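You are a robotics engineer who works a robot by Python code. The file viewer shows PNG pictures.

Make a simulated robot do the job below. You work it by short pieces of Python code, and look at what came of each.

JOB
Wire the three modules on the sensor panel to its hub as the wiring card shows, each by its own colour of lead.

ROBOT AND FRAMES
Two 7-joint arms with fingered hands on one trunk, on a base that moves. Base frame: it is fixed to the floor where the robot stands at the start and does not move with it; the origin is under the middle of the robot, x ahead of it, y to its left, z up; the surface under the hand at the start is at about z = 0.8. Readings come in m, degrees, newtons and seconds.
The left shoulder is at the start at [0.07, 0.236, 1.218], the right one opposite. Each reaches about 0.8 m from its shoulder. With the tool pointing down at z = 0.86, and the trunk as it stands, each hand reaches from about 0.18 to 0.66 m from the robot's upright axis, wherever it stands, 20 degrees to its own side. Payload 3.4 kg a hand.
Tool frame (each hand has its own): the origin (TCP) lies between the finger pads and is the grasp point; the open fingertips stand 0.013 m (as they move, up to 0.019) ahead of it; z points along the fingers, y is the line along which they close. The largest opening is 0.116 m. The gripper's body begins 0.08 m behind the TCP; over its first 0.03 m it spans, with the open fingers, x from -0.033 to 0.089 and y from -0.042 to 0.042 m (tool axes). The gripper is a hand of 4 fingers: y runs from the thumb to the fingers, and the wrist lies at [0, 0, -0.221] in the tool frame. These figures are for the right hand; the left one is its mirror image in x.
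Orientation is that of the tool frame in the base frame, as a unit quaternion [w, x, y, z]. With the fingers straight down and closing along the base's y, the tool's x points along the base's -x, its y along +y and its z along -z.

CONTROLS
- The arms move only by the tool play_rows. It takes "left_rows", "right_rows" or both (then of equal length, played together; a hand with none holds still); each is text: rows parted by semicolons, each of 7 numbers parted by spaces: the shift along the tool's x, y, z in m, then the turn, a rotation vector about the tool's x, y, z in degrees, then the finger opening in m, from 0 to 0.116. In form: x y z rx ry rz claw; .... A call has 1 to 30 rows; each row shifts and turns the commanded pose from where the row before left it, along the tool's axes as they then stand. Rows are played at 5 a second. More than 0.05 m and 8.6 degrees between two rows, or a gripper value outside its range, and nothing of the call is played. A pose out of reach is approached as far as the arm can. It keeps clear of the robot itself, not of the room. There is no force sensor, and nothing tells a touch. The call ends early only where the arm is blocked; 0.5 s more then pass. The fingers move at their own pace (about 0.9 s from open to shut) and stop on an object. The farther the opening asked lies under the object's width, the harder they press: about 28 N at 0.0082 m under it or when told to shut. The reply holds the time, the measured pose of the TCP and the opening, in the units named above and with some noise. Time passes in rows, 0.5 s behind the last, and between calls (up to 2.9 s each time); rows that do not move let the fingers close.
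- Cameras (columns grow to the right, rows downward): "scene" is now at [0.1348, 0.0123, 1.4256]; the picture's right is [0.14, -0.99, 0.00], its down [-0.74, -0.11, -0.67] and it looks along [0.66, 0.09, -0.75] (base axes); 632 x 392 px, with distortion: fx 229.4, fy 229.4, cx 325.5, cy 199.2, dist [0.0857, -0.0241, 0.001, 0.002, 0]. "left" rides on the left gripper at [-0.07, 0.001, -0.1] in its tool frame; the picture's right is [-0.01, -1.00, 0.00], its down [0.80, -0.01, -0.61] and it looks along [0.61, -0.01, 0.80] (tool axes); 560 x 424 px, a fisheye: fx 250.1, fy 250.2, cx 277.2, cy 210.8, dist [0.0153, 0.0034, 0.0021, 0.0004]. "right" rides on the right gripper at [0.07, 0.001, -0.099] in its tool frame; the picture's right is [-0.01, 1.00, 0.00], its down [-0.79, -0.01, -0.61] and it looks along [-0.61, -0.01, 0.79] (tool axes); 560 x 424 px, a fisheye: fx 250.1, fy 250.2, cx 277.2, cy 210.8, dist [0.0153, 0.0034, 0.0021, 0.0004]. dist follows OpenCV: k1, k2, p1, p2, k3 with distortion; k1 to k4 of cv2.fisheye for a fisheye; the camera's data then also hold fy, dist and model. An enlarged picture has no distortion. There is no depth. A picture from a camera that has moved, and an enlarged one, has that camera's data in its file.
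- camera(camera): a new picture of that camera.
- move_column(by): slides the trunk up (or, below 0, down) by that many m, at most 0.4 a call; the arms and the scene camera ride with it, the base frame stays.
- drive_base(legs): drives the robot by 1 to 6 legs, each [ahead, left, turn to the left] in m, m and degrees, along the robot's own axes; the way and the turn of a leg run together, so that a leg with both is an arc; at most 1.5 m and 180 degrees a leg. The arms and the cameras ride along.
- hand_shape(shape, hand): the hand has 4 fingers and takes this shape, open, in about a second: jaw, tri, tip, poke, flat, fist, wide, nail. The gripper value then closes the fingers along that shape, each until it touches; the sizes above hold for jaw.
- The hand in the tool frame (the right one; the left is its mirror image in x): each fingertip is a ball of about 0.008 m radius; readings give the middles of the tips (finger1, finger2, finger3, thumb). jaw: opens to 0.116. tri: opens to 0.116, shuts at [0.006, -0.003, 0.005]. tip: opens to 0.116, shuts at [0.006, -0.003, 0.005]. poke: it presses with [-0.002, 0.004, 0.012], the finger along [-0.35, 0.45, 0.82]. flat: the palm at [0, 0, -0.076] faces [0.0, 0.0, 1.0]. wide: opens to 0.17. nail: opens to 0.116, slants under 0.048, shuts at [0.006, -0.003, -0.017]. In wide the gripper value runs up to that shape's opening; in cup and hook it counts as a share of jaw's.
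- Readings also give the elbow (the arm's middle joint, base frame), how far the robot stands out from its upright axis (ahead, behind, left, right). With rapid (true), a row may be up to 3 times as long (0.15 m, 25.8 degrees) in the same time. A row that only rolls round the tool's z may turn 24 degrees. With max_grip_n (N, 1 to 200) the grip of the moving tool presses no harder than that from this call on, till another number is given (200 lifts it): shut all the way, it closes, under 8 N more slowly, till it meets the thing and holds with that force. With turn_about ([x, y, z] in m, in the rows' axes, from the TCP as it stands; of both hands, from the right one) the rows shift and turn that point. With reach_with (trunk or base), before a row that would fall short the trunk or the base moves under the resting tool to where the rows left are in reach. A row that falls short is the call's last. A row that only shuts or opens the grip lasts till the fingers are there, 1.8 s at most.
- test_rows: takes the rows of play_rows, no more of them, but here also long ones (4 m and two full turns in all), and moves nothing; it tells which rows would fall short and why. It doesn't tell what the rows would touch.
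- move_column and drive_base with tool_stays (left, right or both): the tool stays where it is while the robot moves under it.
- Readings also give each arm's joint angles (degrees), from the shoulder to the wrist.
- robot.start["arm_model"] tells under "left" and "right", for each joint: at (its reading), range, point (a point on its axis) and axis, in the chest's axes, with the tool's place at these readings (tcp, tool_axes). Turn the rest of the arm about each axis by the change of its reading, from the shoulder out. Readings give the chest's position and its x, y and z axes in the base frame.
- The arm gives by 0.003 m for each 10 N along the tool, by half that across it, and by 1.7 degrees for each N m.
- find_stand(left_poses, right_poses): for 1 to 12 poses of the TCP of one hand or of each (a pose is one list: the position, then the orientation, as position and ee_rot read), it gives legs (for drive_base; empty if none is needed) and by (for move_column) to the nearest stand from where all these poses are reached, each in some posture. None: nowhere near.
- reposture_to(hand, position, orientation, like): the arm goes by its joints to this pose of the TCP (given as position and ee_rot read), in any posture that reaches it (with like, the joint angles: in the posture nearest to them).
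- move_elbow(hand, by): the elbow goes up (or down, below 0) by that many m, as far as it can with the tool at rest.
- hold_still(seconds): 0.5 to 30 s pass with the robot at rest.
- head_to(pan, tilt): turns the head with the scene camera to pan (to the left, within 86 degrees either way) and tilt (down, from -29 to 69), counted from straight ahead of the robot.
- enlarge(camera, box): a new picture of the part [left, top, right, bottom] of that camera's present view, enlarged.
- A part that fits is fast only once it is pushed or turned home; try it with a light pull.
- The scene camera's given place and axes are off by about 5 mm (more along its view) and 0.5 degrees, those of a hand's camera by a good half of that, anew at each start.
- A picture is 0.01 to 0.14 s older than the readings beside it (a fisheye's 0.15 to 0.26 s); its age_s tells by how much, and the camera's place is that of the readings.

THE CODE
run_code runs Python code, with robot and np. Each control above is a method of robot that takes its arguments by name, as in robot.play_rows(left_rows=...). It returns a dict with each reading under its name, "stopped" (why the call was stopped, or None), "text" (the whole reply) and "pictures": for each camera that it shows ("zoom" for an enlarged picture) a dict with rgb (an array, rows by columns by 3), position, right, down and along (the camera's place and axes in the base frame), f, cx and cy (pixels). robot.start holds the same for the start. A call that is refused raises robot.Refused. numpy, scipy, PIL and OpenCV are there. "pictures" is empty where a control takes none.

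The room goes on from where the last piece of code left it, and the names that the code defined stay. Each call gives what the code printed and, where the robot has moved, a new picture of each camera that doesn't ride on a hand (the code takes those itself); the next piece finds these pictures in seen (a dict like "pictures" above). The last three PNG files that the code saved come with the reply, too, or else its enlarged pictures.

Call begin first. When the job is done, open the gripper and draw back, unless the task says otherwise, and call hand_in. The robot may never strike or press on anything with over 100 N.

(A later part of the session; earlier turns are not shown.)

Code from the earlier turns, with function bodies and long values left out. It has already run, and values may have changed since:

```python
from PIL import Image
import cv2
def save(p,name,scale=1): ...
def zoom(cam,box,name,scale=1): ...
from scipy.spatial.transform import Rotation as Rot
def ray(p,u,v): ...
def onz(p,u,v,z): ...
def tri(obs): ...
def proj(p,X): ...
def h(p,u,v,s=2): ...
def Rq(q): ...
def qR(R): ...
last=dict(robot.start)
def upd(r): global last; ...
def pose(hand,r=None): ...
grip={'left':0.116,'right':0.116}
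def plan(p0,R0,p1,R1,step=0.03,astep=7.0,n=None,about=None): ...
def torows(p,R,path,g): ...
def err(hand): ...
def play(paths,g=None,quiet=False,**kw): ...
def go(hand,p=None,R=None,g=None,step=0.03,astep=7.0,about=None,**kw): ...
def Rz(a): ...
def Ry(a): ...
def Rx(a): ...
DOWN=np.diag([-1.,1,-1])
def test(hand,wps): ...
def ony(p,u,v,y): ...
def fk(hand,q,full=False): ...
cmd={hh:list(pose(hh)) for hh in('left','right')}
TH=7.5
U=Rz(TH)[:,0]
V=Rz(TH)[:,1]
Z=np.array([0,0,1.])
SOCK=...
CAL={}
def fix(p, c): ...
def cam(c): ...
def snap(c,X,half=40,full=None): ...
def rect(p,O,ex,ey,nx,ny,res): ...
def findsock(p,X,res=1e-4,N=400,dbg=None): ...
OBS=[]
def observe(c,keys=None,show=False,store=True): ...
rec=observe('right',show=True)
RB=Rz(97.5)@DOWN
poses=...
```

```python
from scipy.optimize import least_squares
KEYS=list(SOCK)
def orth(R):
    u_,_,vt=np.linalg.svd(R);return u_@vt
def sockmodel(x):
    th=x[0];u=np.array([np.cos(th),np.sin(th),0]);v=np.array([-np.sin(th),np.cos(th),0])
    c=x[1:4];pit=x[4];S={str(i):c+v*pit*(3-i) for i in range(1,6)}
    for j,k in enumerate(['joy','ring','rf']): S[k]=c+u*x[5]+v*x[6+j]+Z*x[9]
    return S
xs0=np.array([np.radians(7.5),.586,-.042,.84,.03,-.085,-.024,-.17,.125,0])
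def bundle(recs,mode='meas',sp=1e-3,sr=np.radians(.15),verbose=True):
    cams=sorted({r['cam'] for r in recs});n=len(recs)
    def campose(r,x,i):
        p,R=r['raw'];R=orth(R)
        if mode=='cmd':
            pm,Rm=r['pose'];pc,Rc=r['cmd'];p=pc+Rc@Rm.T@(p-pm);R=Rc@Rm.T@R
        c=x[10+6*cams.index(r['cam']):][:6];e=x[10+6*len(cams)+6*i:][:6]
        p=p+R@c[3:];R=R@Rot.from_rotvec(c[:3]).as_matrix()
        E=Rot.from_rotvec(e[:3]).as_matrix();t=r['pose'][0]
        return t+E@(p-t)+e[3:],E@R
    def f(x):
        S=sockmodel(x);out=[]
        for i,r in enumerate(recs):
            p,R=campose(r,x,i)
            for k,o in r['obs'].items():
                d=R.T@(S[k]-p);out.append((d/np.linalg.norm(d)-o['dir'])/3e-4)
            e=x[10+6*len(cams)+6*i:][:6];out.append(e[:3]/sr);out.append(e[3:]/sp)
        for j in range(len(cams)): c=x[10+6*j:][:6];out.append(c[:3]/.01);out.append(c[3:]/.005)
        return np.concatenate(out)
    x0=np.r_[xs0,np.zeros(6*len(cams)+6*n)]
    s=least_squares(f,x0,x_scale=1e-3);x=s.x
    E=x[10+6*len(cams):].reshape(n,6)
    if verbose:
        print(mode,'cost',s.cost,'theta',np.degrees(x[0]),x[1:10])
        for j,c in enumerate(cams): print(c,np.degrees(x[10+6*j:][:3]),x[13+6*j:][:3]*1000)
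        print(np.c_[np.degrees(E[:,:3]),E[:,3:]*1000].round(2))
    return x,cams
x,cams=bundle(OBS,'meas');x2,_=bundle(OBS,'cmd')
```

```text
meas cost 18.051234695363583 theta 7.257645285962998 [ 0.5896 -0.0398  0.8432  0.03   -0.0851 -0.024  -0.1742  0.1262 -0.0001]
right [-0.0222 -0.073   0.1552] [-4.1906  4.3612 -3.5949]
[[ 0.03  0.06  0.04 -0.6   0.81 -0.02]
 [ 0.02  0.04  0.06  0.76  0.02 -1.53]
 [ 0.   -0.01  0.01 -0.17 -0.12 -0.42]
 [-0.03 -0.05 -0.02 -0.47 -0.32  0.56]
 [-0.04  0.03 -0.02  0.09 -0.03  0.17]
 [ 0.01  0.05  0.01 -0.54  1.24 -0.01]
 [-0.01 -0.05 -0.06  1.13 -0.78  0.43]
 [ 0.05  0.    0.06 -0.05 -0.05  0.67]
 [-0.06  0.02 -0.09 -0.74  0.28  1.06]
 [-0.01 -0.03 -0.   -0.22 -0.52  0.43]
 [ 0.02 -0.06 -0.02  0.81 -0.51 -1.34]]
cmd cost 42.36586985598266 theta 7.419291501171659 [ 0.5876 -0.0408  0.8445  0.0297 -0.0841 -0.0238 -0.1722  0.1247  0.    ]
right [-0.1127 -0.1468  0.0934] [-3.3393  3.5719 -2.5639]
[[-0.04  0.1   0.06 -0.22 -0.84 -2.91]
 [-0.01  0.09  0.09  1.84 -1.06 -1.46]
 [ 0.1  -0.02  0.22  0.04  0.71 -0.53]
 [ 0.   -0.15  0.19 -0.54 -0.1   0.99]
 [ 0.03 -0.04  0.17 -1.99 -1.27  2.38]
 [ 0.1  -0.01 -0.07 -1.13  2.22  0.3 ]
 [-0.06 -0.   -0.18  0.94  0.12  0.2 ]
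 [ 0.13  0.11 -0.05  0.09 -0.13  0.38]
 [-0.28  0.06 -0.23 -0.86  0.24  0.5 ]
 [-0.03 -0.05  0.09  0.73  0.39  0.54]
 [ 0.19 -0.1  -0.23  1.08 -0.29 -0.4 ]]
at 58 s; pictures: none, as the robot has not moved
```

```python
CAL['right']=x[10:16].copy();SOCK=sockmodel(x);TH=np.degrees(x[0]);U=Rz(TH)[:,0];V=Rz(TH)[:,1];xs0=x[:10].copy()
cb=np.array([[.2482,.0058,.8],[.1987,.4284,.8]]);ct=np.array([[.397,.0257,1.066],[.3515,.4437,1.066]]);cr=np.array([[.44,.029,.8],[.3955,.4457,.8]])
CARD=np.array([(1-s)*((1-t)*b[0]+t*ct[0])+s*((1-t)*b[1]+t*ct[1]) for b in(cb,cr) for s in np.linspace(0,1,43) for t in np.linspace(0,1,28)])
def segd(P,a,b):
    t=np.clip((P-a)@(b-a)/((b-a)@(b-a)),0,1);return np.linalg.norm(P-a-t[:,None]*(b-a),axis=1).min()
def clear(hand):
    C=np.array(last['chest position']);CA=np.array(last['chest axes']).T
    P,R,pp,ax=fk(hand,last[hand+'_joint angles'],True);pp=C+pp@CA.T;P=C+CA@P
    s=f"{hand} card dist: upper {segd(CARD,pp[1],pp[3]):.3f} fore {segd(CARD,pp[3],pp[5]):.3f} hand {segd(CARD,pp[5],P):.3f} elbow {pp[3].round(3)} q {last[hand+'_joint angles']}"
    print(s)
go('right',[.55,-.40,1.02],RB)
clear('left')
RA=Rz(TH)@DOWN
print(test('left',[(np.array([.62,.1,1.05]),RA),(np.array([.60,.0,.98]),RA)]))
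go('left',[.62,.1,1.06],RA);clear('left')
go('left',[.60,.02,.99],RA);clear('left')
observe('left');save(cam('left'),'a.png',2)
```

```text
right at [ 0.5516 -0.4019  1.0158] err mm [ 1.6 -1.9 -4.2] deg [ 0.09 -0.08 -0.12] open 0.1159
left card dist: upper 0.174 fore 0.183 hand 0.257 elbow [0.389 0.396 1.246] q [94.7, 48.4, -68.2, 94.2, -84.5, 115.0, -42.4]
every row is in reach
left fingertips at the last pose, as now bent (base frame): [[0.609, 0.068, 0.974], [0.571, 0.063, 0.974], [0.588, -0.067, 0.975], [0.626, -0.063, 0.975]]
left at [0.6211 0.1014 1.0587] err mm [ 1.1  1.4 -1.3] deg [0.11 0.12 0.08] open 0.1161
left card dist: upper 0.168 fore 0.191 hand 0.223 elbow [0.437 0.343 1.242] q [95.1, 34.1, -84.9, 100.0, -84.4, 97.1, -23.5]
left at [0.5989 0.02   0.9894] err mm [-1.1 -0.  -0.6] deg [0.21 0.24 0.08] open 0.1161
left card dist: upper 0.151 fore 0.182 hand 0.185 elbow [0.467 0.294 1.219] q [91.4, 22.6, -91.9, 100.2, -89.0, 88.4, -12.4]
left {'5': [1.0, -1.7], 'joy': [1.5, -1.5], 'rf': [1.3, -2.3]}
at 65 s; pictures: scene, a.png
```

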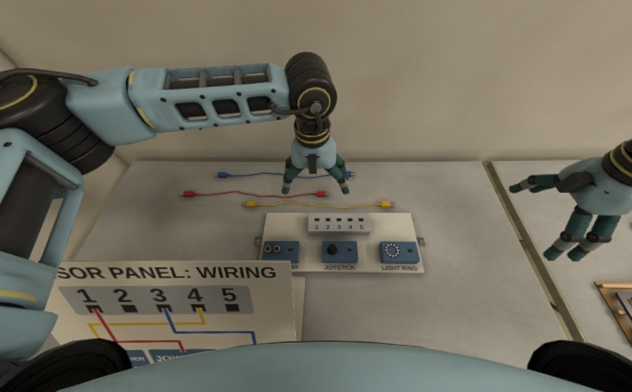

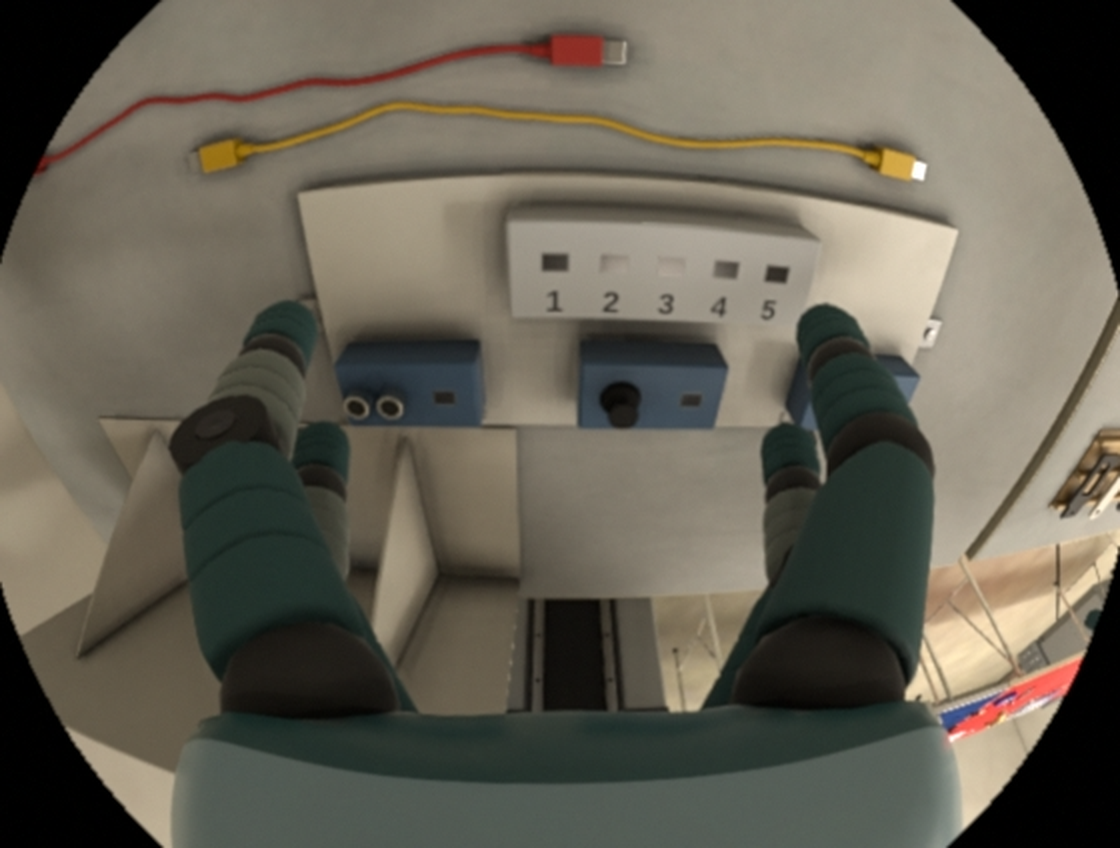

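```python
poses=[([.57,-.02,.94],RA),([.60,-.04,.92],RA@Ry(-20)),([.58,-.02,.93],Rz(45)@RA),([.56,0.0,.93],Rz(90)@RA),([.56,0.02,.92],Rz(90)@RA@Ry(25)),([.57,-0.03,.93],Rz(90)@RA),([.57,-0.03,.93],Rz(135)@RA),([.58,-0.04,.93],Rz(180)@RA)]
for p_,R_ in poses:
    t=test('left',[(np.array(p_),R_)])
    if not t.startswith('every'): print(t); continue
    if not go('left',p_,R_): break
    upd(robot.hold_still(seconds=0.6)); clear('left')
    observe('left')
x,cams=bundle(OBS,'meas');save(cam('left'),'a.png',2)
```

```text
left at [ 0.5686 -0.0188  0.9381] err mm [-1.4  1.2 -1.9] deg [0.21 0.24 0.08] open 0.1161
left card dist: upper 0.136 fore 0.167 hand 0.154 elbow [0.476 0.268 1.196] q [86.8, 16.9, -95.9, 102.1, -94.5, 83.9, -4.5]
left {'1': [-0.0, 0.5], '2': [0.1, 0.2], '5': [0.5, -0.7], 'joy': [-0.2, -0.5], 'rf': [-1.1, 0.9]}
left at [ 0.5979 -0.0415  0.9207] err mm [-2.1 -1.5  0.7] deg [0.08 0.04 0.21] open 0.1161
left card dist: upper 0.140 fore 0.140 hand 0.157 elbow [0.483 0.242 1.2  ] q [88.2, 11.1, -103.4, 106.1, -115.9, 80.0, 10.0]
left {'1': [-0.9, 0.7], '2': [-0.7, 0.1], '3': [-0.5, -0.2], '5': [-0.1, -0.8], 'joy': [-0.8, -0.8]}
left at [ 0.578  -0.0182  0.9296] err mm [-2.   1.8 -0.4] deg [-0.36  0.21  0.21] open 0.1161
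left card dist: upper 0.123 fore 0.150 hand 0.162 elbow [0.474 0.267 1.176] q [82.1, 16.6, -92.6, 99.4, -98.1, 86.1, 38.3]
left {'1': [-0.0, 1.1], '3': [0.2, 0.5], '4': [0.3, 0.4], '5': [0.4, 0.2], 'joy': [-0.4, 0.3], 'rf': [-1.5, 1.8]}
left at [0.5588 0.0008 0.93  ] err mm [-1.2  0.8  0. ] deg [-0.39 -0.27 -0.04] open 0.1161
left card dist: upper 0.117 fore 0.139 hand 0.138 elbow [0.463 0.291 1.168] q [80.0, 21.9, -91.1, 106.9, -100.6, 87.8, 85.0]
left {'1': [-0.5, 0.5], '2': [-0.5, 0.2], '3': [-0.6, 0.2], '4': [-0.6, 0.1], '5': [-0.5, 0.1], 'joy': [-1.2, -0.3], 'rf': [-1.8, 1.0]}
left at [0.5578 0.0206 0.9202] err mm [-2.2  0.6  0.2] deg [-0.29 -0.12  0.16] open 0.1161
left card dist: upper 0.086 fore 0.086 hand 0.134 elbow [0.393 0.38  1.145] q [70.3, 44.5, -86.5, 117.8, -99.6, 63.2, 71.3]
left {'1': [-0.9, 2.8], '2': [-1.0, 2.8], 'joy': [-1.6, 1.9]}
left at [ 0.568  -0.0292  0.9316] err mm [-2.   0.8  1.6] deg [0.07 0.25 0.28] open 0.1161
left card dist: upper 0.120 fore 0.147 hand 0.155 elbow [0.475 0.261 1.171] q [80.6, 15.1, -91.4, 100.5, -99.6, 87.8, 85.7]
left {'1': [-0.6, 2.4], '2': [-0.6, 2.2], '3': [-0.5, 2.1], '4': [-0.5, 2.0], '5': [-0.5, 1.9], 'joy': [-1.1, 1.4]}
left at [ 0.5689 -0.0318  0.9301] err mm [-1.1 -1.8  0.1] deg [-0.11  0.04  0.18] open 0.1161
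left card dist: upper 0.113 fore 0.139 hand 0.157 elbow [0.473 0.26  1.161] q [78.3, 15.0, -89.2, 100.1, -101.6, 89.5, 129.9]
left {'1': [-2.7, 1.3], '2': [-2.6, 1.2], '3': [-2.6, 1.1], '4': [-2.7, 1.0], '5': [-2.6, 1.0], 'joy': [-2.9, 0.6]}
left at [ 0.5794 -0.0412  0.9289] err mm [-0.6 -1.2 -1.1] deg [-0.11 -0.12  0.31] open 0.1161
left card dist: upper 0.100 fore 0.125 hand 0.170 elbow [0.472 0.245 1.143] q [74.0, 12.0, -84.9, 95.9, -105.5, 93.1, 172.9]
left {'1': [-2.9, 0.8], '2': [-2.8, 0.7], '3': [-2.7, 0.5], '4': [-2.6, 0.4], '5': [-2.6, 0.1], 'joy': [-3.2, 0.2], 'rf': [-3.4, 1.2]}
meas cost 31.672884588010394 theta 7.315862641403952 [ 0.5887 -0.0399  0.8428  0.0299 -0.0847 -0.0239 -0.1733  0.1255 -0.    ]
left [-0.4184  0.2016  0.1544] [-1.2191 -1.2657  3.439 ]
right [-0.0177 -0.028   0.1207] [-3.6869  3.8565 -2.175 ]
[[ 0.03  0.06  0.04 -0.74  1.09 -0.16]
 [ 0.02  0.04  0.06  0.62  0.28 -1.47]
 [-0.    0.02  0.01 -0.27 -0.22 -0.49]
 [-0.04 -0.03 -0.01 -0.6  -0.86  0.53]
 [-0.04  0.07 -0.02  0.16  0.31  0.14]
 [ 0.03  0.05  0.02 -0.63  1.88 -0.04]
 [-0.02 -0.04 -0.05  0.79 -0.92  0.35]
 [ 0.02  0.01  0.07 -0.8  -0.45  0.65]
 [-0.1   0.02 -0.07 -1.27 -0.09  1.03]
 [-0.   -0.03  0.   -0.42  0.    0.37]
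 [ 0.03 -0.06 -0.02  0.48 -0.27 -1.24]
 [ 0.11  0.04  0.03  0.8   1.5   1.49]
 [ 0.04 -0.04 -0.04  0.46 -0.56 -0.67]
 [-0.08  0.06 -0.07  0.14 -0.18 -0.49]
 [ 0.03  0.01  0.02  0.16 -0.2  -0.53]
 [-0.05  0.02  0.06  0.14  0.79 -0.34]
 [ 0.06 -0.15  0.01  0.23 -1.17 -0.45]
 [ 0.04 -0.02 -0.03 -0.02 -0.69  0.07]
 [-0.01 -0.02  0.02  0.61  0.15  0.76]
 [-0.04 -0.01  0.03  0.16 -0.41  0.49]]
at 82 s; pictures: scene, a.png
```

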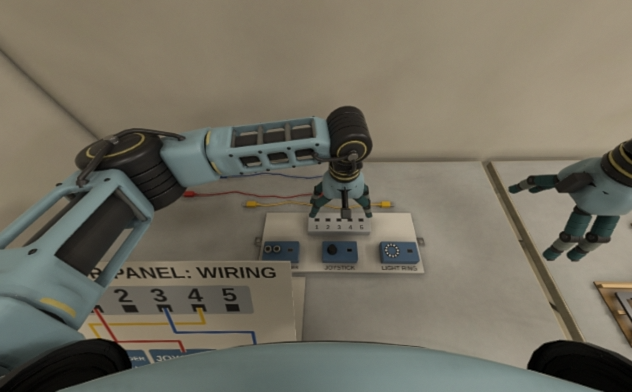

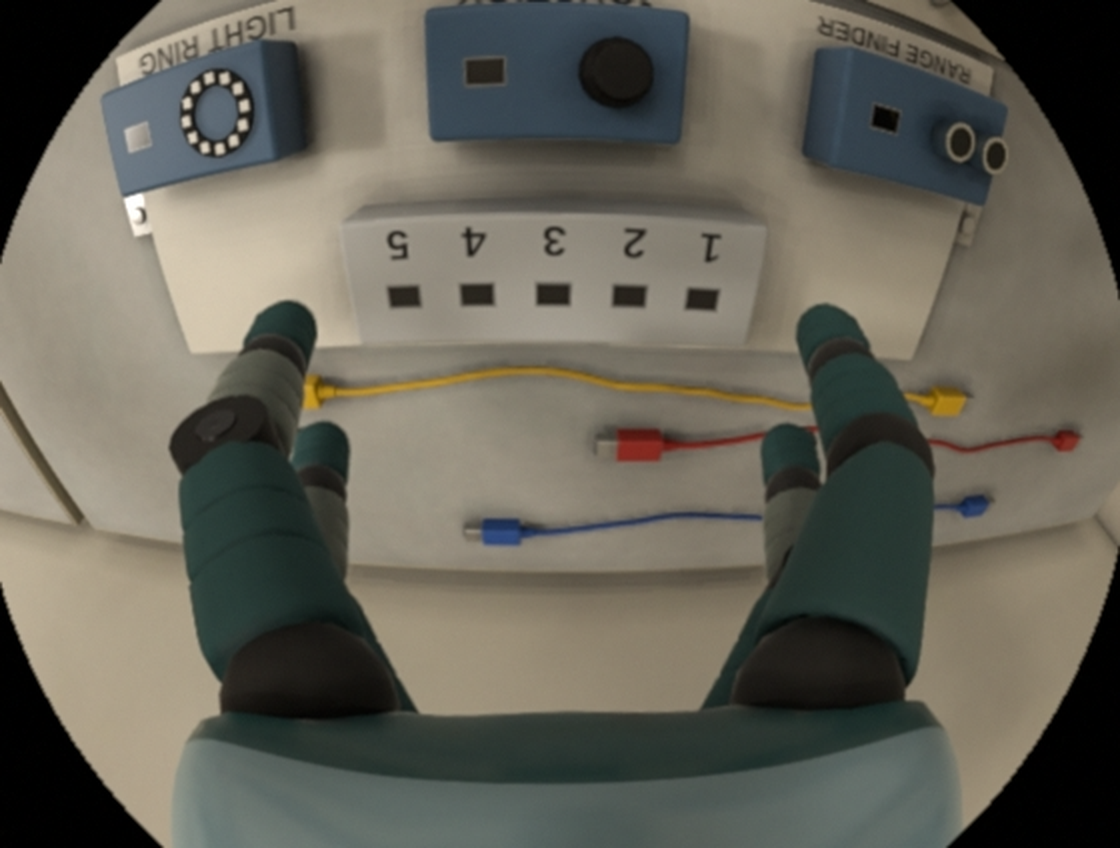

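```python
for j,c in enumerate(cams): CAL[c]=x[10+6*j:][:6].copy()
SOCK=sockmodel(x);TH=np.degrees(x[0]);U=Rz(TH)[:,0];V=Rz(TH)[:,1];xs0=x[:10].copy();print(SOCK)
def armd(hand):
    C=np.array(last['chest position']);CA=np.array(last['chest axes']).T
    P,R,pp,ax=fk(hand,last[hand+'_joint angles'],True);pp=C+pp@CA.T
    return min(segd(CARD,pp[1],pp[3]),segd(CARD,pp[3],pp[5]))
def goL(p=None,R=None,g=None,step=0.03,astep=7.0,about=None,chunk=3,dmin=.13,**kw):
    p0,R0=cmd['left'];p=p0 if p is None else np.array(p,float);R=R0 if R is None else R
    path=plan(p0,R0,p,R,step,astep,about=about);m=1
    for i in range(0,len(path),chunk):
        if armd('left')<dmin:
            upd(robot.move_elbow(hand='left',by=0.05))
            if armd('left')<.095: print('too near the card');clear('left');return False
        if not play({'left':path[i:i+chunk]},{} if g is None else {'left':g},quiet=i+chunk<len(path),**kw): return False
        m=min(m,armd('left'))
    print('  min card dist %.3f'%m,last['left_joint angles']);return True
r=upd(robot.move_elbow(hand='left',by=0.08));clear('left');print(err('left'))
XP=np.array([.681,.023,.806])
views=[snap('left',XP,35)]
goL([.66,.03,.93],Rz(90)@RA);views.append(snap('left',XP,35))
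goL([.64,.02,.92],RA);views.append(snap('left',XP,35))
goL([.68,-.06,.92],Rz(90)@RA@Ry(-15));views.append(snap('left',XP,35))
im=np.vstack([np.hstack([views[0]['rgb'],views[1]['rgb']]),np.hstack([views[2]['rgb'],views[3]['rgb']])]);Image.fromarray(im).save('a.png')
```

```text
{'1': array([0.5811, 0.0194, 0.8428]), '2': array([ 0.5849, -0.0103,  0.8428]), '3': array([ 0.5887, -0.0399,  0.8428]), '4': array([ 0.5925, -0.0696,  0.8428]), '5': array([ 0.5963, -0.0992,  0.8428]), 'joy': array([ 0.5077, -0.0744,  0.8427]), 'ring': array([ 0.5268, -0.2226,  0.8427]), 'rf': array([0.4887, 0.0738, 0.8427])}
left card dist: upper 0.100 fore 0.125 hand 0.170 elbow [0.472 0.245 1.143] q [74.0, 12.0, -84.9, 95.9, -105.5, 93.1, 172.9]
(array([-0.7, -1. , -1.1]), array([-0.1071, -0.1216,  0.1952]))
left at [0.6596 0.0291 0.9303] err mm [-0.4 -0.9  0.3] deg [0.07 0.25 0.28] open 0.1161
  min card dist 0.106 [87.0, 17.0, -97.0, 82.8, -91.7, 81.8, 66.2]
left at [0.6382 0.0206 0.9188] err mm [-1.8  0.6 -1.2] deg [ 0.11  0.01 -0.03] open 0.1161
  min card dist 0.135 [86.4, 17.6, -98.3, 87.5, -93.1, 80.4, -19.7]
left at [ 0.6804 -0.06    0.9187] err mm [ 0.4  0.  -1.3] deg [-0.28  0.19  0.45] open 0.1161
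  min card dist 0.130 [94.0, -23.8, -125.7, 38.3, -65.4, 83.4, 57.5]
at 100 s; pictures: scene, a.png
```

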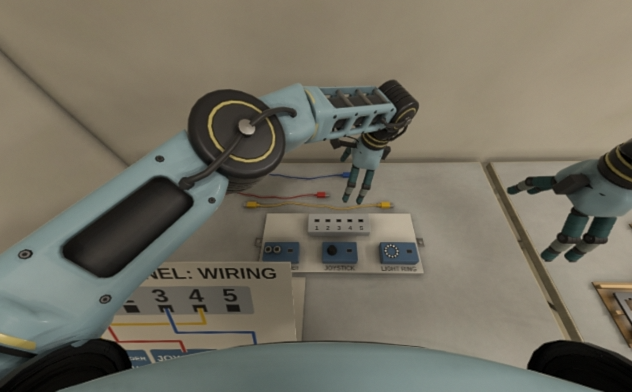

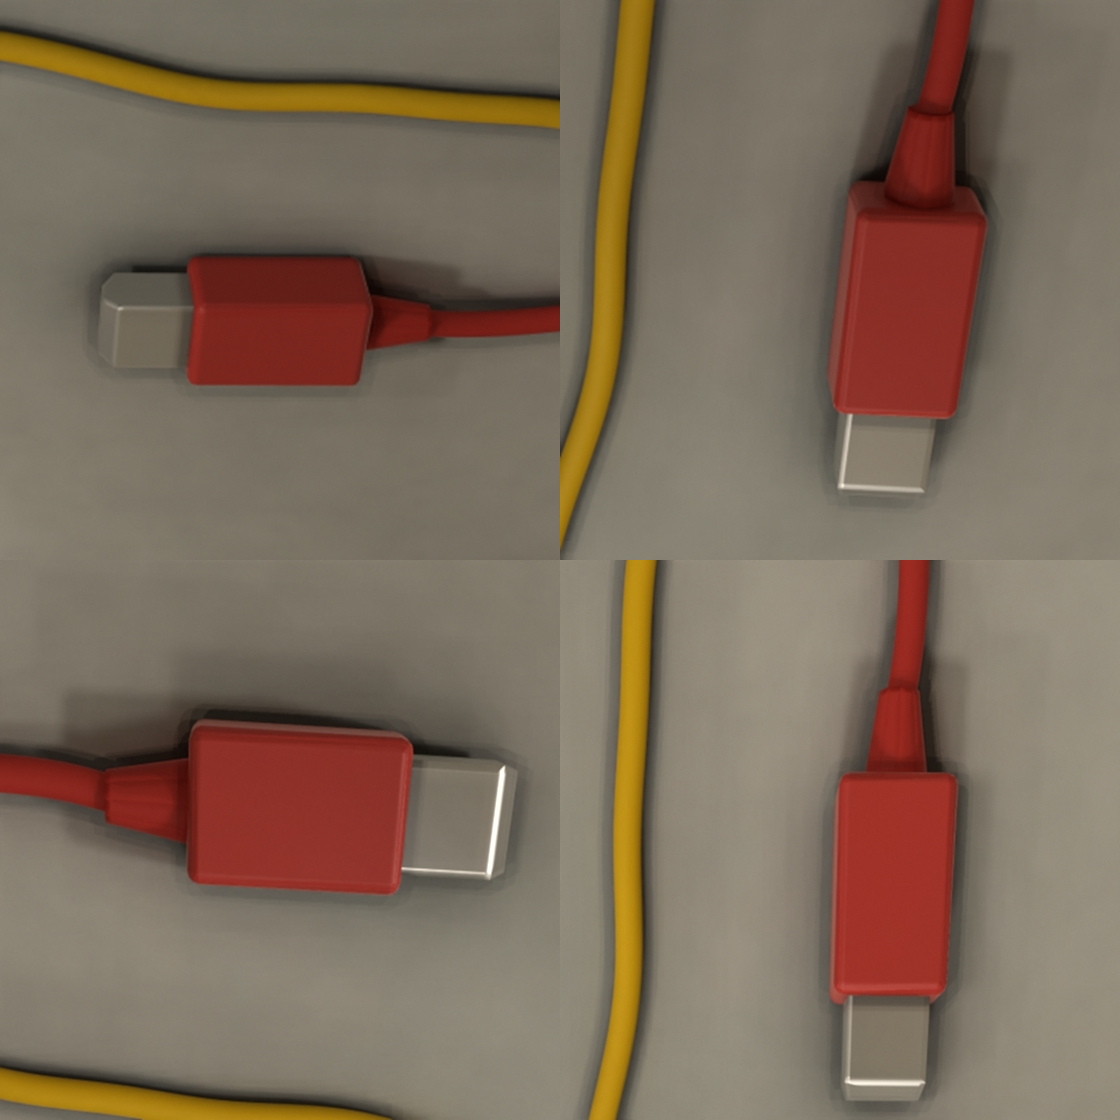

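```python
from scipy.ndimage import map_coordinates
DIM=dict(L=.024,W=.016,T=.012,r=.001,M=.012,MW=.012,MT=.008,RL=.010,R0=.004,R1=.0025)
_s=np.array([[i,j,k] for i in(-1,1) for j in(-1,1) for k in(-1,1)],float)
_d=np.array([[i,j,k] for i in np.linspace(0,1,4) for j in np.linspace(0,1,4) for k in np.linspace(0,1,4) if max(i,j,k)==1]);_d/=np.linalg.norm(_d,axis=1)[:,None]
def body_pts(D):
    hs=np.array([D['L'],D['W'],D['T']])/2-D['r']
    return (_s[:,None,:]*(hs+D['r']*_d[None])).reshape(-1,3)-[D['L']/2,0,0]
def metal_pts(D):
    return np.array([[a,j*(D['MW']/2-c),k*(D['MT']/2-c)] for a,c in((0,0),(D['M']-.0015,0),(D['M'],.0007)) for j in(-1,1) for k in(-1,1)])
def relief_pts(D):
    a=np.linspace(0,2*np.pi,24,endpoint=False)
    return np.vstack([np.c_[np.full(24,x),r*np.cos(a),r*np.sin(a)] for x,r in((-D['L'],D['R0']),(-D['L']-D['RL'],D['R1']))])
def colscore(rgb,col):
    f=cv2.GaussianBlur(rgb.astype(np.float32),(0,0),.8);r,g,b=f[...,0],f[...,1],f[...,2]
    if col=='red': return (r-np.maximum(g,b)*1.25-4)/(r+15)/.42
    if col=='yellow': return (np.minimum(r,g*1.2)-b*1.4-4)/(r+15)/.55
    return (b-np.maximum(r*1.15,g*1.1)-2)/(b+15)/.3
def fingerish(rgb):
    f=cv2.GaussianBlur(rgb.astype(np.float32),(0,0),1);r,g,b=f[...,0],f[...,1],f[...,2]
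    return ((g>r*1.35+2)&(b<g*1.25)&(b>g*.7))|(f.max(2)<42)
def hull_idx(uv): return cv2.convexHull(uv.astype(np.float32),returnPoints=False)[:,0]
def plug_edges(v,O,R,D,sc,fi,rng):
    parts=[body_pts(D),relief_pts(D),metal_pts(D)];uvs=[proj(v,O+P@R.T) for P in parts];hs=[hull_idx(u) for u in uvs]
    polys=[u[i].astype(np.float32) for u,i in zip(uvs,hs)];out=[];H,W=sc.shape
    ts=np.arange(-rng-5,rng+5.01,.5)
    for k in(0,1):
        uv=uvs[k];idx=hs[k];c=uv.mean(0)
        for a,b in zip(idx,np.roll(idx,-1)):
            e=uv[b]-uv[a];l=np.linalg.norm(e)
            if l<8: continue
            n=np.array([e[1],-e[0]])/l
            if n@(uv[a]-c)<0:n=-n
            for s in (np.arange(int(l/5))+.5)/int(l/5):
                q=uv[a]+s*e
                if any(cv2.pointPolygonTest(polys[j],(float(q[0]),float(q[1])),True)>-4 for j in range(3) if j!=k): continue
                Q=q+ts[:,None]*n
                if Q.min()<1 or Q[:,0].max()>W-2 or Q[:,1].max()>H-2: continue
                pr=map_coordinates(sc,[Q[:,1],Q[:,0]],order=1)
                cr_=[i for i in range(10,len(ts)-11) if pr[i]>=.5>pr[i+1] and pr[i-8]>.55 and pr[i+9]<.3]
                if not cr_: continue
                i=min(cr_,key=lambda i:abs(ts[i]));t=ts[i]+.5*(pr[i]-.5)/(pr[i]-pr[i+1]);qq=q+t*n
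                if any(fi[int(round((qq+m*n)[1])),int(round((qq+m*n)[0]))] for m in(3,4.5)): continue
                out.append((k,a,b,s,qq,n))
    return out
def fitplug(views,col,O,R,D=None,dims=(),rngs=(40,25,12,6,4),prior=None,shift=0,verbose=True):
    D=dict(D or DIM);scs=[colscore(v['rgb'],col) for v in views];fis=[fingerish(v['rgb']) for v in views];sh=np.zeros((len(views),3))
    O0,R0=O.copy(),R.copy()
    for rng in rngs:
        Es=[plug_edges(v,O+sh[i],R,D,sc,fi,rng) for i,(v,sc,fi) in enumerate(zip(views,scs,fis))]
        nd=len(dims)
        def un(x):
            D2=dict(D)
            for j,k in enumerate(dims):D2[k]=D[k]+x[6+j]*1e-3
            return O+x[:3]*1e-3,R@Rot.from_rotvec(np.radians(x[3:6])).as_matrix(),D2,(sh+x[6+nd:].reshape(-1,3)*1e-3 if shift else sh)
        def f(x):
            O2,R2,D2,s2=un(x);parts=[body_pts(D2),relief_pts(D2)];res=[]
            for i,(v,E) in enumerate(zip(views,Es)):
                if not E: continue
                uvs=[proj(v,O2+s2[i]+P@R2.T) for P in parts]
                res.append(np.array([(uvs[k][a]*(1-s)+uvs[k][b]*s-q)@n for k,a,b,s,q,n in E]))
            res.append(x[:6+nd]*.02)
            if shift: res.append((s2/shift).ravel())
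            if prior is not None: res.append(prior(O2,R2))
            return np.concatenate(res)
        s=least_squares(f,np.zeros(6+nd+(3*len(views) if shift else 0)),loss='soft_l1' if rng>8 else 'cauchy',f_scale=max(1,rng/8),diff_step=None,max_nfev=30)
        O,R,D,sh=un(s.x)
    ne=sum(map(len,Es))
    if verbose: print('fit: edges',[len(E) for E in Es],'median res %.2f px'%np.median(abs(s.fun[:max(ne,1)])),('shift '+str((sh*1000).round(1).tolist())) if shift else '')
    return O,R,D,sh,Es
def overlay(v,O,R,D=None,E=None,extra=()):
    D=D or DIM;im=v['rgb'].copy()
    for P,c in((body_pts(D),(0,255,0)),(relief_pts(D),(0,255,0)),(metal_pts(D),(0,255,255))):
        uv=proj(v,O+P@R.T);cv2.polylines(im,[(uv[hull_idx(uv)]*16).astype(np.int32)],True,c,1,cv2.LINE_AA,4)
    for e in E or []: cv2.circle(im,tuple(np.round(e[4]).astype(int).tolist()),1,(255,255,255),-1)
    for P in extra: cv2.polylines(im,[(proj(v,P)*16).astype(np.int32)],True,(255,0,255),1,cv2.LINE_AA,4)
    return im
def grid(ims,name,cols=2):
    H=max(i.shape[0] for i in ims);W=max(i.shape[1] for i in ims);rows=(len(ims)+cols-1)//cols
    G=np.zeros((rows*H,min(cols,len(ims))*W,3),np.uint8)
    for k,i in enumerate(ims): G[k//cols*H:k//cols*H+i.shape[0],k%cols*W:k%cols*W+i.shape[1]]=i
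    Image.fromarray(G).save(name)
X,res=tri([(views[0],277,342),(views[1],903-560,316),(views[2],300,808-560),(views[3],894-560,882-560)]);print(X,res)
R0=np.stack([-V,U,Z],1);O0=X-Z*.006-V*.012
O,R,D,sh,Es=fitplug(views,'red',O0,R0,dims=('L','W','T','R0','R1'),shift=.0007)
print(O,R,D)
grid([overlay(v,O+sh[i],R,D,Es[i]) for i,v in enumerate(views)],'a.png')
```

```text
[0.6887 0.0232 0.8111] [0.0009 0.0011 0.0015 0.0005]
fit: edges [80, 93, 75, 89] median res 0.29 px shift [[-0.1, 0.5, 0.2], [0.8, 0.2, -0.1], [-2.3, -2.1, -2.6], [-0.0, -1.4, 0.2]]
[0.6904 0.0111 0.8058] [[ 0.0898  0.996  -0.0021]
 [-0.9952  0.0898  0.0384]
 [ 0.0384 -0.0013  0.9993]] {'L': np.float64(0.026012610775020133), 'W': np.float64(0.015573703345482283), 'T': np.float64(0.012593163489272011), 'r': 0.001, 'M': 0.012, 'MW': 0.012, 'MT': 0.008, 'RL': 0.01, 'R0': np.float64(0.004347544130503154), 'R1': np.float64(0.002636090979591781)}
at 100 s; pictures: a.png
```

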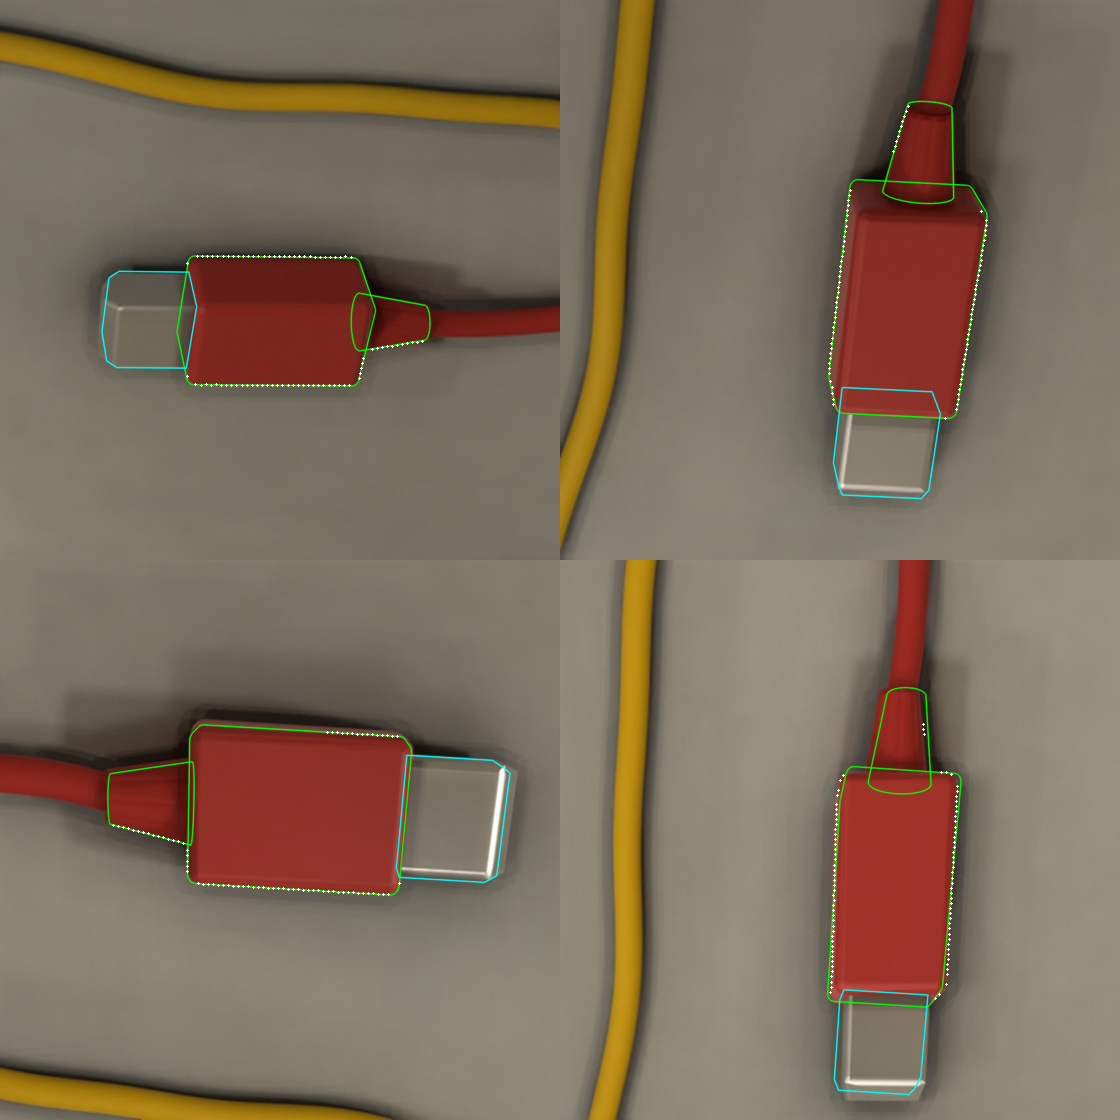

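```python
DIM.update(L=.026,W=.016,T=.012,R0=.0043,R1=.0026)
BETA=32
def poseA(O,Rp,pp=-.007,toff=.0025):
    p,w,t=Rp.T;R=np.stack([-p,w,-t],1);return O+p*pp+t*toff-R@[.019,0,.005],R
def poseB(O,Rp,pp=-.019,beta=None):
    b=np.radians(BETA if beta is None else beta);p,w,t=Rp.T
    R=np.stack([p*np.sin(b)-w*np.cos(b),-t,p*np.cos(b)+w*np.sin(b)],1);return O+p*pp-R@[.019,0,.005],R
RINS=np.stack([-Z,V,U],1)
def RH(psi,gam=0,roll=0): return Rz(psi)@Ry(gam)@Rx(roll)@np.stack([[1.,0,0],[0,0,-1.],[0,1.,0]],1)
goL([.64,.05,1.0],Rz(90)@RA)
H=np.array([.70,-.02,.98])
for psi in(10,25):
    print(psi,test('left',[poseA(H,RH(psi))]).split('\n')[0]);print(test('right',[poseB(H,RH(psi))]).split('\n')[0])
for k in('1','3','4','rf','joy','ring'): print(k,test('right',[poseB(SOCK[k],RINS)]).split('\n')[0])
Rl=np.stack([V,-U,Z],1);Rr=np.stack([-V,U,Z],1)
for k,X,Rp in(('yL',[.622,.237,.806],Rl),('rL',[.634,.435,.806],Rl),('bL',[.7175,.36,.806],Rl),('rR',[.69,.011,.806],Rr),('bR',[.775,-.062,.806],Rr),('yR',[.675,-.185,.806],Rr)):
    print(k,test('left',[(np.array([.64,.05,1.]),RA),poseA(np.array(X),Rp)]).split('left fingertips')[0])
```

```text
left at [0.6412 0.0499 0.9957] err mm [ 1.2 -0.1 -4.3] deg [ 0.17 -0.15  0.12] open 0.1161
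  min card dist 0.185 [109.7, 19.8, -114.1, 92.1, -71.5, 73.1, 65.5]
10 every row is in reach
every row is in reach
25 every row is in reach
right hand would fall short: row 1 (row 1: joint 4 at its end (1 is at the shoulder); short by 0.259 m and 79.0 degrees; another posture of the arm reaches the last pose; with reach_with the robot looks for a place from which the rows are in reach)
1 every row is in reach
3 every row is in reach
4 every row is in reach
rf every row is in reach
joy every row is in reach
ring every row is in reach
yL every row is in reach

rL every row is in reach

bL every row is in reach

rR every row is in reach

bR left hand would fall short: row 2 (row 2: the arm would meet the robot's body; short by 0.075 m and 26.0 degrees; no clear posture reaches the last pose from here; it does with the base 0.1 m ahead and 0.0 to the left and the trunk moved by -0.15; with reach_with the robot looks for a place from which the rows are in reach)

yR left hand would fall short: row 2 (row 2: the arm would meet the robot's body; short by 0.08 m and 22.0 degrees; no clear posture reaches the last pose from here; it does with the base 0.071 m ahead and -0.071 to the left; it does with the tool turned by [-18.0, -24.0, 0.0] degrees about the base axes; with reach_with the robot looks for a place from which the rows are in reach)
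at 103 s; pictures: scene
```

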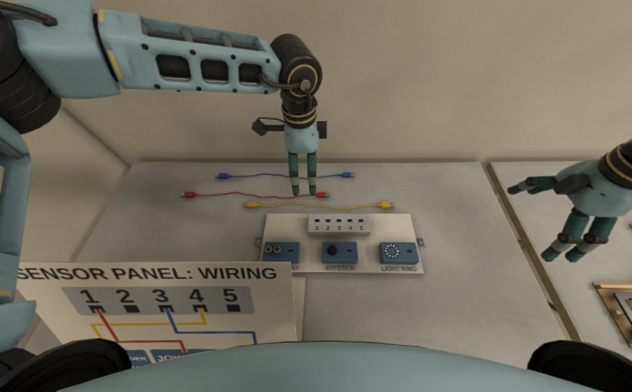

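```python
upd(robot.hand_shape(shape='tip',hand='left'));upd(robot.hand_shape(shape='tip',hand='right'))
Rh=RH(12);H=np.array([.70,-.02,.99])
pA,RA_=poseA(H,Rh);pB,RB_=poseB(H,Rh)
goL(pA,RA_,g=.016);clear('left')
go('right',[.62,-.28,1.03],RB_,g=.036);print(last['right_joint angles'],last['right_elbow'])
go('right',pB-RB_[:,2]*.06,RB_);print(last['right_joint angles'],last['right_elbow']);clear('right')
upd(robot.hold_still(seconds=.6))
save(cam('left'),'a.png',2);save(cam('right'),'b.png',2)
```

```text
left at [ 0.7087 -0.0104  0.9892] err mm [-1.5 -0.2 -0.8] deg [ 0.   -0.    0.18] open 0.0152
  min card dist 0.051 [68.9, 33.9, -99.6, 72.8, 13.7, 48.0, -125.1]
left card dist: upper 0.077 fore 0.084 hand 0.265 elbow [0.422 0.34  1.125] q [68.9, 33.9, -99.6, 72.8, 13.7, 48.0, -125.1]
right at [ 0.5728 -0.3661  1.0221] err mm [-47.2 -86.1  -7.9] deg [ 26.    37.34 -60.15] open 0.0285
[80.4, 100.0, -76.9, 144.1, -104.5, 85.8, 19.1] [0.2938, -0.5574, 1.2282]
right at [ 0.7829 -0.2437  1.0212] err mm [ 165.3 -206.2   12.9] deg [ 26.    37.34 -60.15] open 0.0359
[83.1, 46.8, -78.4, 92.2, -112.9, 91.4, 17.6] [0.5034, -0.4362, 1.201]
right card dist: upper 0.367 fore 0.427 hand 0.430 elbow [ 0.505 -0.437  1.199] q [83.1, 46.8, -78.4, 92.2, -112.9, 91.4, 17.6]
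at 122 s; pictures: scene, a.png, b.png
```

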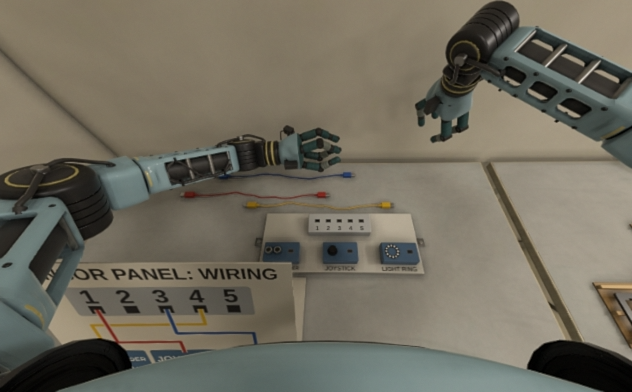

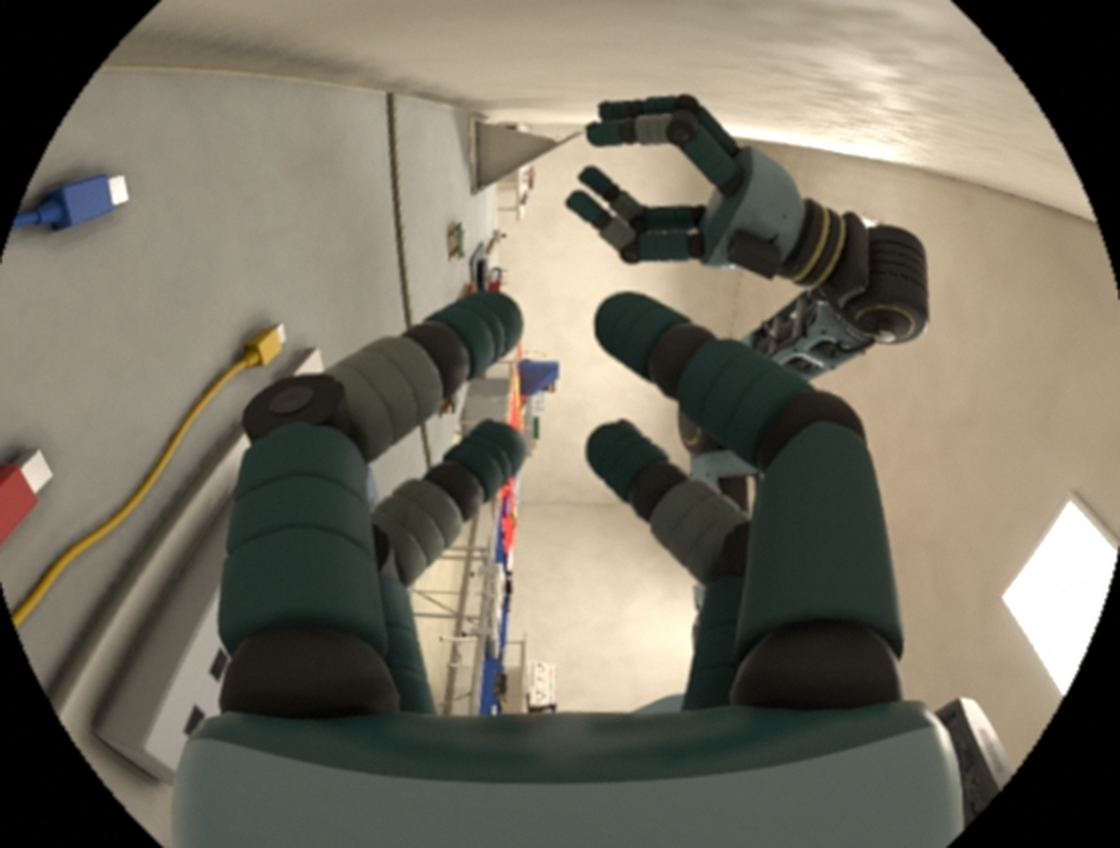

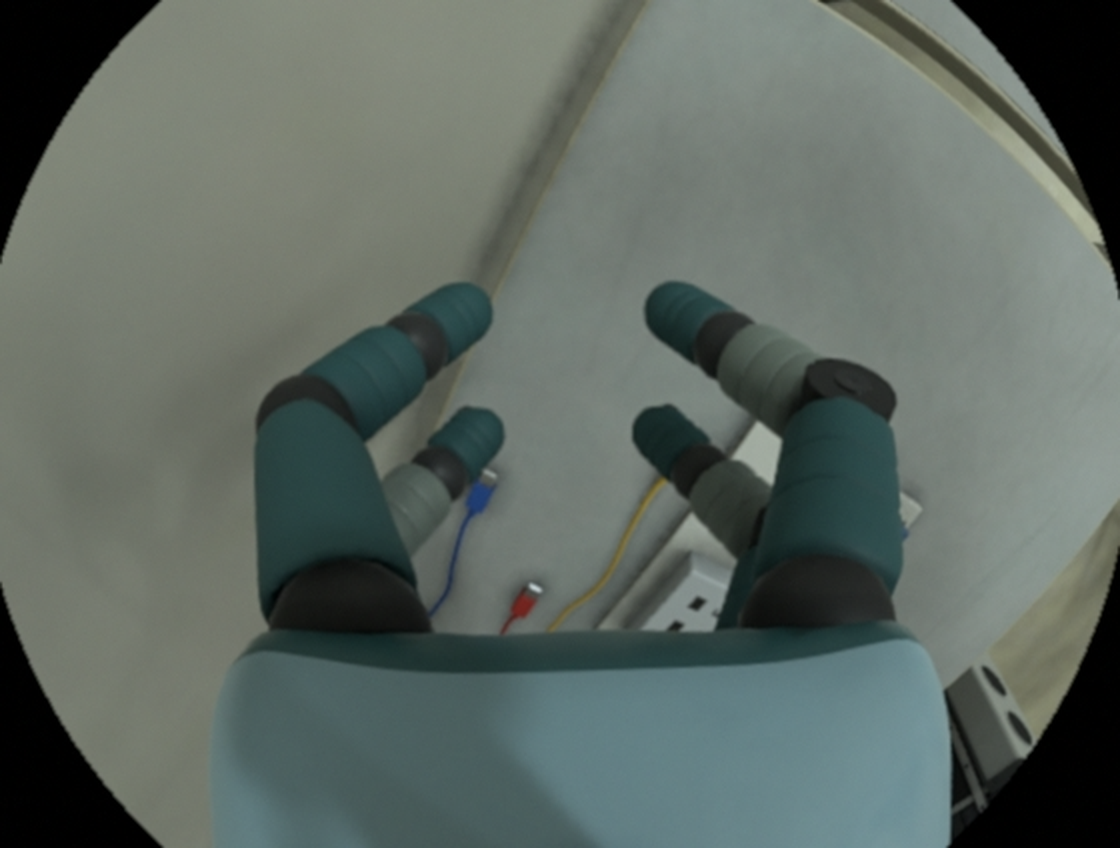

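```python
r=upd(robot.move_elbow(hand='left',by=0.15));print(r['text'].split('clock')[0]);clear('left');print(err('left'))
cmd['right']=list(pose('right'))
def play(paths,g=None,quiet=False,tol=.012,**kw):
    g=g or {}
    N=max(len(v) for v in paths.values())
    for hh in paths:
        paths[hh]=paths[hh]+[paths[hh][-1]]*(N-len(paths[hh]))
        if hh in g: grip[hh]=g[hh]
    for i in range(0,N,30):
        a={hh+'_rows':'; '.join(torows(*cmd[hh],paths[hh][i:i+30],grip[hh])) for hh in paths}
        t=robot.test_rows(**a)['text']
        if not t.startswith('every row'): raise RuntimeError(t)
        r=upd(robot.play_rows(**a,**kw))
        head=r['text'].split('clock')[0].strip()
        if head: print('HEAD:',head)
        for hh in paths: cmd[hh]=list(paths[hh][i:i+30][-1])
        bad=[hh for hh in paths if np.linalg.norm(err(hh)[0])>tol*1000 or np.linalg.norm(err(hh)[1])>3]
        if r.get('stopped') or bad:
            for hh in paths: print(hh,err(hh));cmd[hh]=list(pose(hh))
            raise RuntimeError('move ended short')
    if not quiet:
        for hh in paths:
            e=err(hh); print(hh,'at',pose(hh)[0],'err mm',e[0].round(1),'deg',e[1].round(2),'open',last[hh+'_gripper_width'])
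    return True
go('right',[.70,-.25,1.03])
upd(robot.hold_still(seconds=.6))
S=cam('scene');im=S['rgb'].copy()
for P in ct: print(proj(S,P))
z=snap('scene',ct[0],60,S);im=z['rgb'].copy()
cv2.polylines(im,[proj(z,np.array([ct[1],ct[0],cb[0]])).astype(np.int32)],False,(0,255,0),1)
cv2.polylines(im,[proj(z,np.array([cr[1],cr[0],cb[0]])).astype(np.int32)],False,(0,255,255),1)
Image.fromarray(im).resize((1264,778)).save('a.png');print(last['chest position'])
```

```text
left card dist: upper 0.152 fore 0.171 hand 0.263 elbow [0.469 0.29  1.214] q [92.7, 18.8, -146.0, 71.8, 63.6, 63.8, -148.6]
(array([-1.7784,  0.569 , -0.5   ]), array([-0.1697,  0.0637,  0.2598]))
right at [ 0.7028 -0.2501  1.0296] err mm [ 2.8 -0.1 -0.4] deg [-0.01 -0.25  0.02] open 0.0359
[[289.1853 262.0158]]
[[ -1.4845 260.0526]]
[0.1809, -0.0582, 1.2208]
at 125 s; pictures: scene, a.png
```

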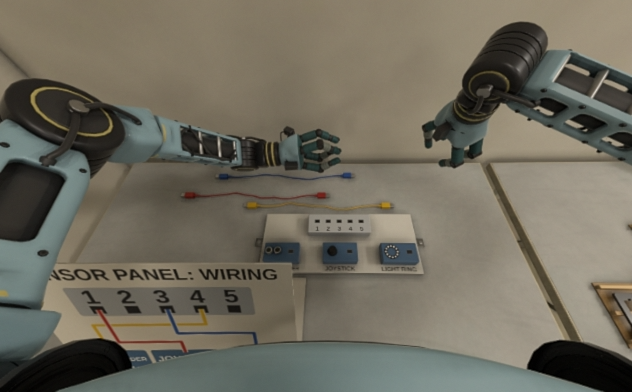

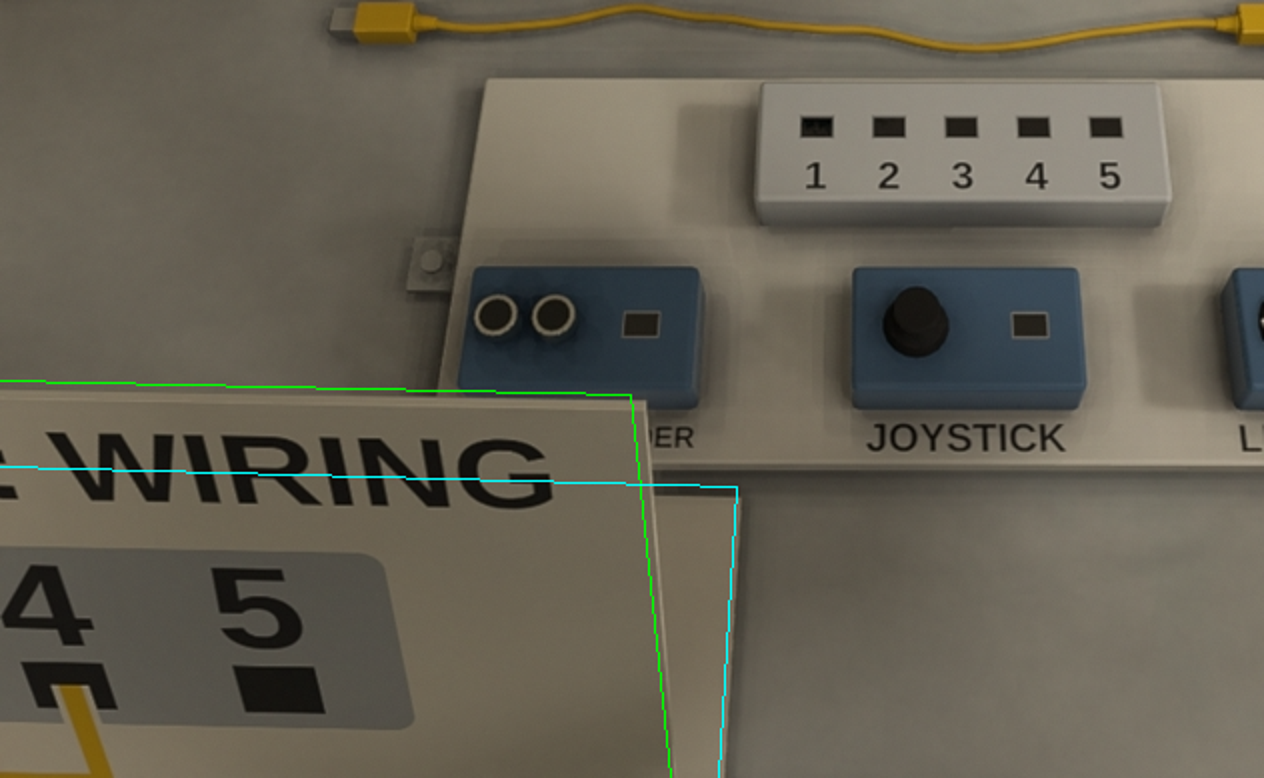

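```python
def goL(p=None,R=None,g=None,step=0.03,astep=7.0,about=None,dmin=.135,verbose=True,**kw):
    p0,R0=cmd['left'];p=p0 if p is None else np.array(p,float);R=R0 if R is None else R
    path=plan(p0,R0,p,R,step,astep,about=about);m=1;i=0
    t=test('left',path) if len(path)<=30 else test('left',[path[len(path)//2],path[-1]])
    if not t.startswith('every row'): raise RuntimeError(t)
    while i<len(path):
        d=armd('left')
        if d<dmin:
            upd(robot.move_elbow(hand='left',by=0.08));d=armd('left')
            if d<.095: clear('left');raise RuntimeError('too near the card')
        k=int(np.clip((d-.085)/.025,1,4))*max(1,int(.03/step))
        play({'left':path[i:i+k]},{} if g is None else {'left':g},quiet=(i+k<len(path)) or not verbose,**kw);i+=k
        m=min(m,armd('left'))
    if verbose: print('  min card dist %.3f'%m,last['left_joint angles'])
Rh=RH(15,0,30);H=np.array([.69,-.02,1.05])
pA,RA_=poseA(H,Rh);pB,RB_=poseB(H,Rh)
goL(pA,RA_,g=.016);clear('left')
go('right',pB-RB_[:,2]*.06+[0,-.08,0],RB_);print(last['right_joint angles'],last['right_elbow'])
go('right',pB-RB_[:,2]*.06,RB_);print(last['right_joint angles'],last['right_elbow']);clear('right')
print(test('right',[(pB,RB_)]))
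upd(robot.hold_still(seconds=.6))
save(cam('left'),'a.png',2);save(cam('right'),'b.png',2)
```

```text
left at [ 0.6983 -0.0097  1.0527] err mm [-1.6  0.9 -1. ] deg [0.01 0.21 0.54] open 0.0152
  min card dist 0.179 [123.5, 22.4, -146.6, 95.3, 39.5, 32.2, -116.0]
left card dist: upper 0.213 fore 0.249 hand 0.279 elbow [0.431 0.301 1.343] q [123.5, 22.4, -146.6, 95.3, 39.5, 32.2, -116.0]
Traceback (most recent call last):
  File "code25", line 18, in <module>
    go('right',pB-RB_[:,2]*.06+[0,-.08,0],RB_);print(last['right_joint angles'],last['right_elbow'])
    ~~^^^^^^^^^^^^^^^^^^^^^^^^^^^^^^^^^^^^^^^^
  File "code8", line 49, in go
    return play({hand:plan(p0,R0,p,R,step,astep,about=about)},{} if g is None else {hand:g},**kw)
  File "code24", line 12, in play
    if not t.startswith('every row'): raise RuntimeError(t)
                                      ^^^^^^^^^^^^^^^^^^^^^
RuntimeError: right hand would fall short: row 6, 7, 8, 9, 10 (row 6: joint 4 at its end (1 is at the shoulder); short by 0.007 m and 3.0 degrees; the last pose is in reach with the trunk moved by 0.15 m; with reach_with the robot looks for a place from which the rows are in reach)
right fingertips at the last pose, as now bent (base frame): [[0.634, -0.157, 1.065], [0.61, -0.147, 1.037], [0.598, -0.103, 1.063], [0.622, -0.113, 1.091]]
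at 127 s; pictures: scene
```

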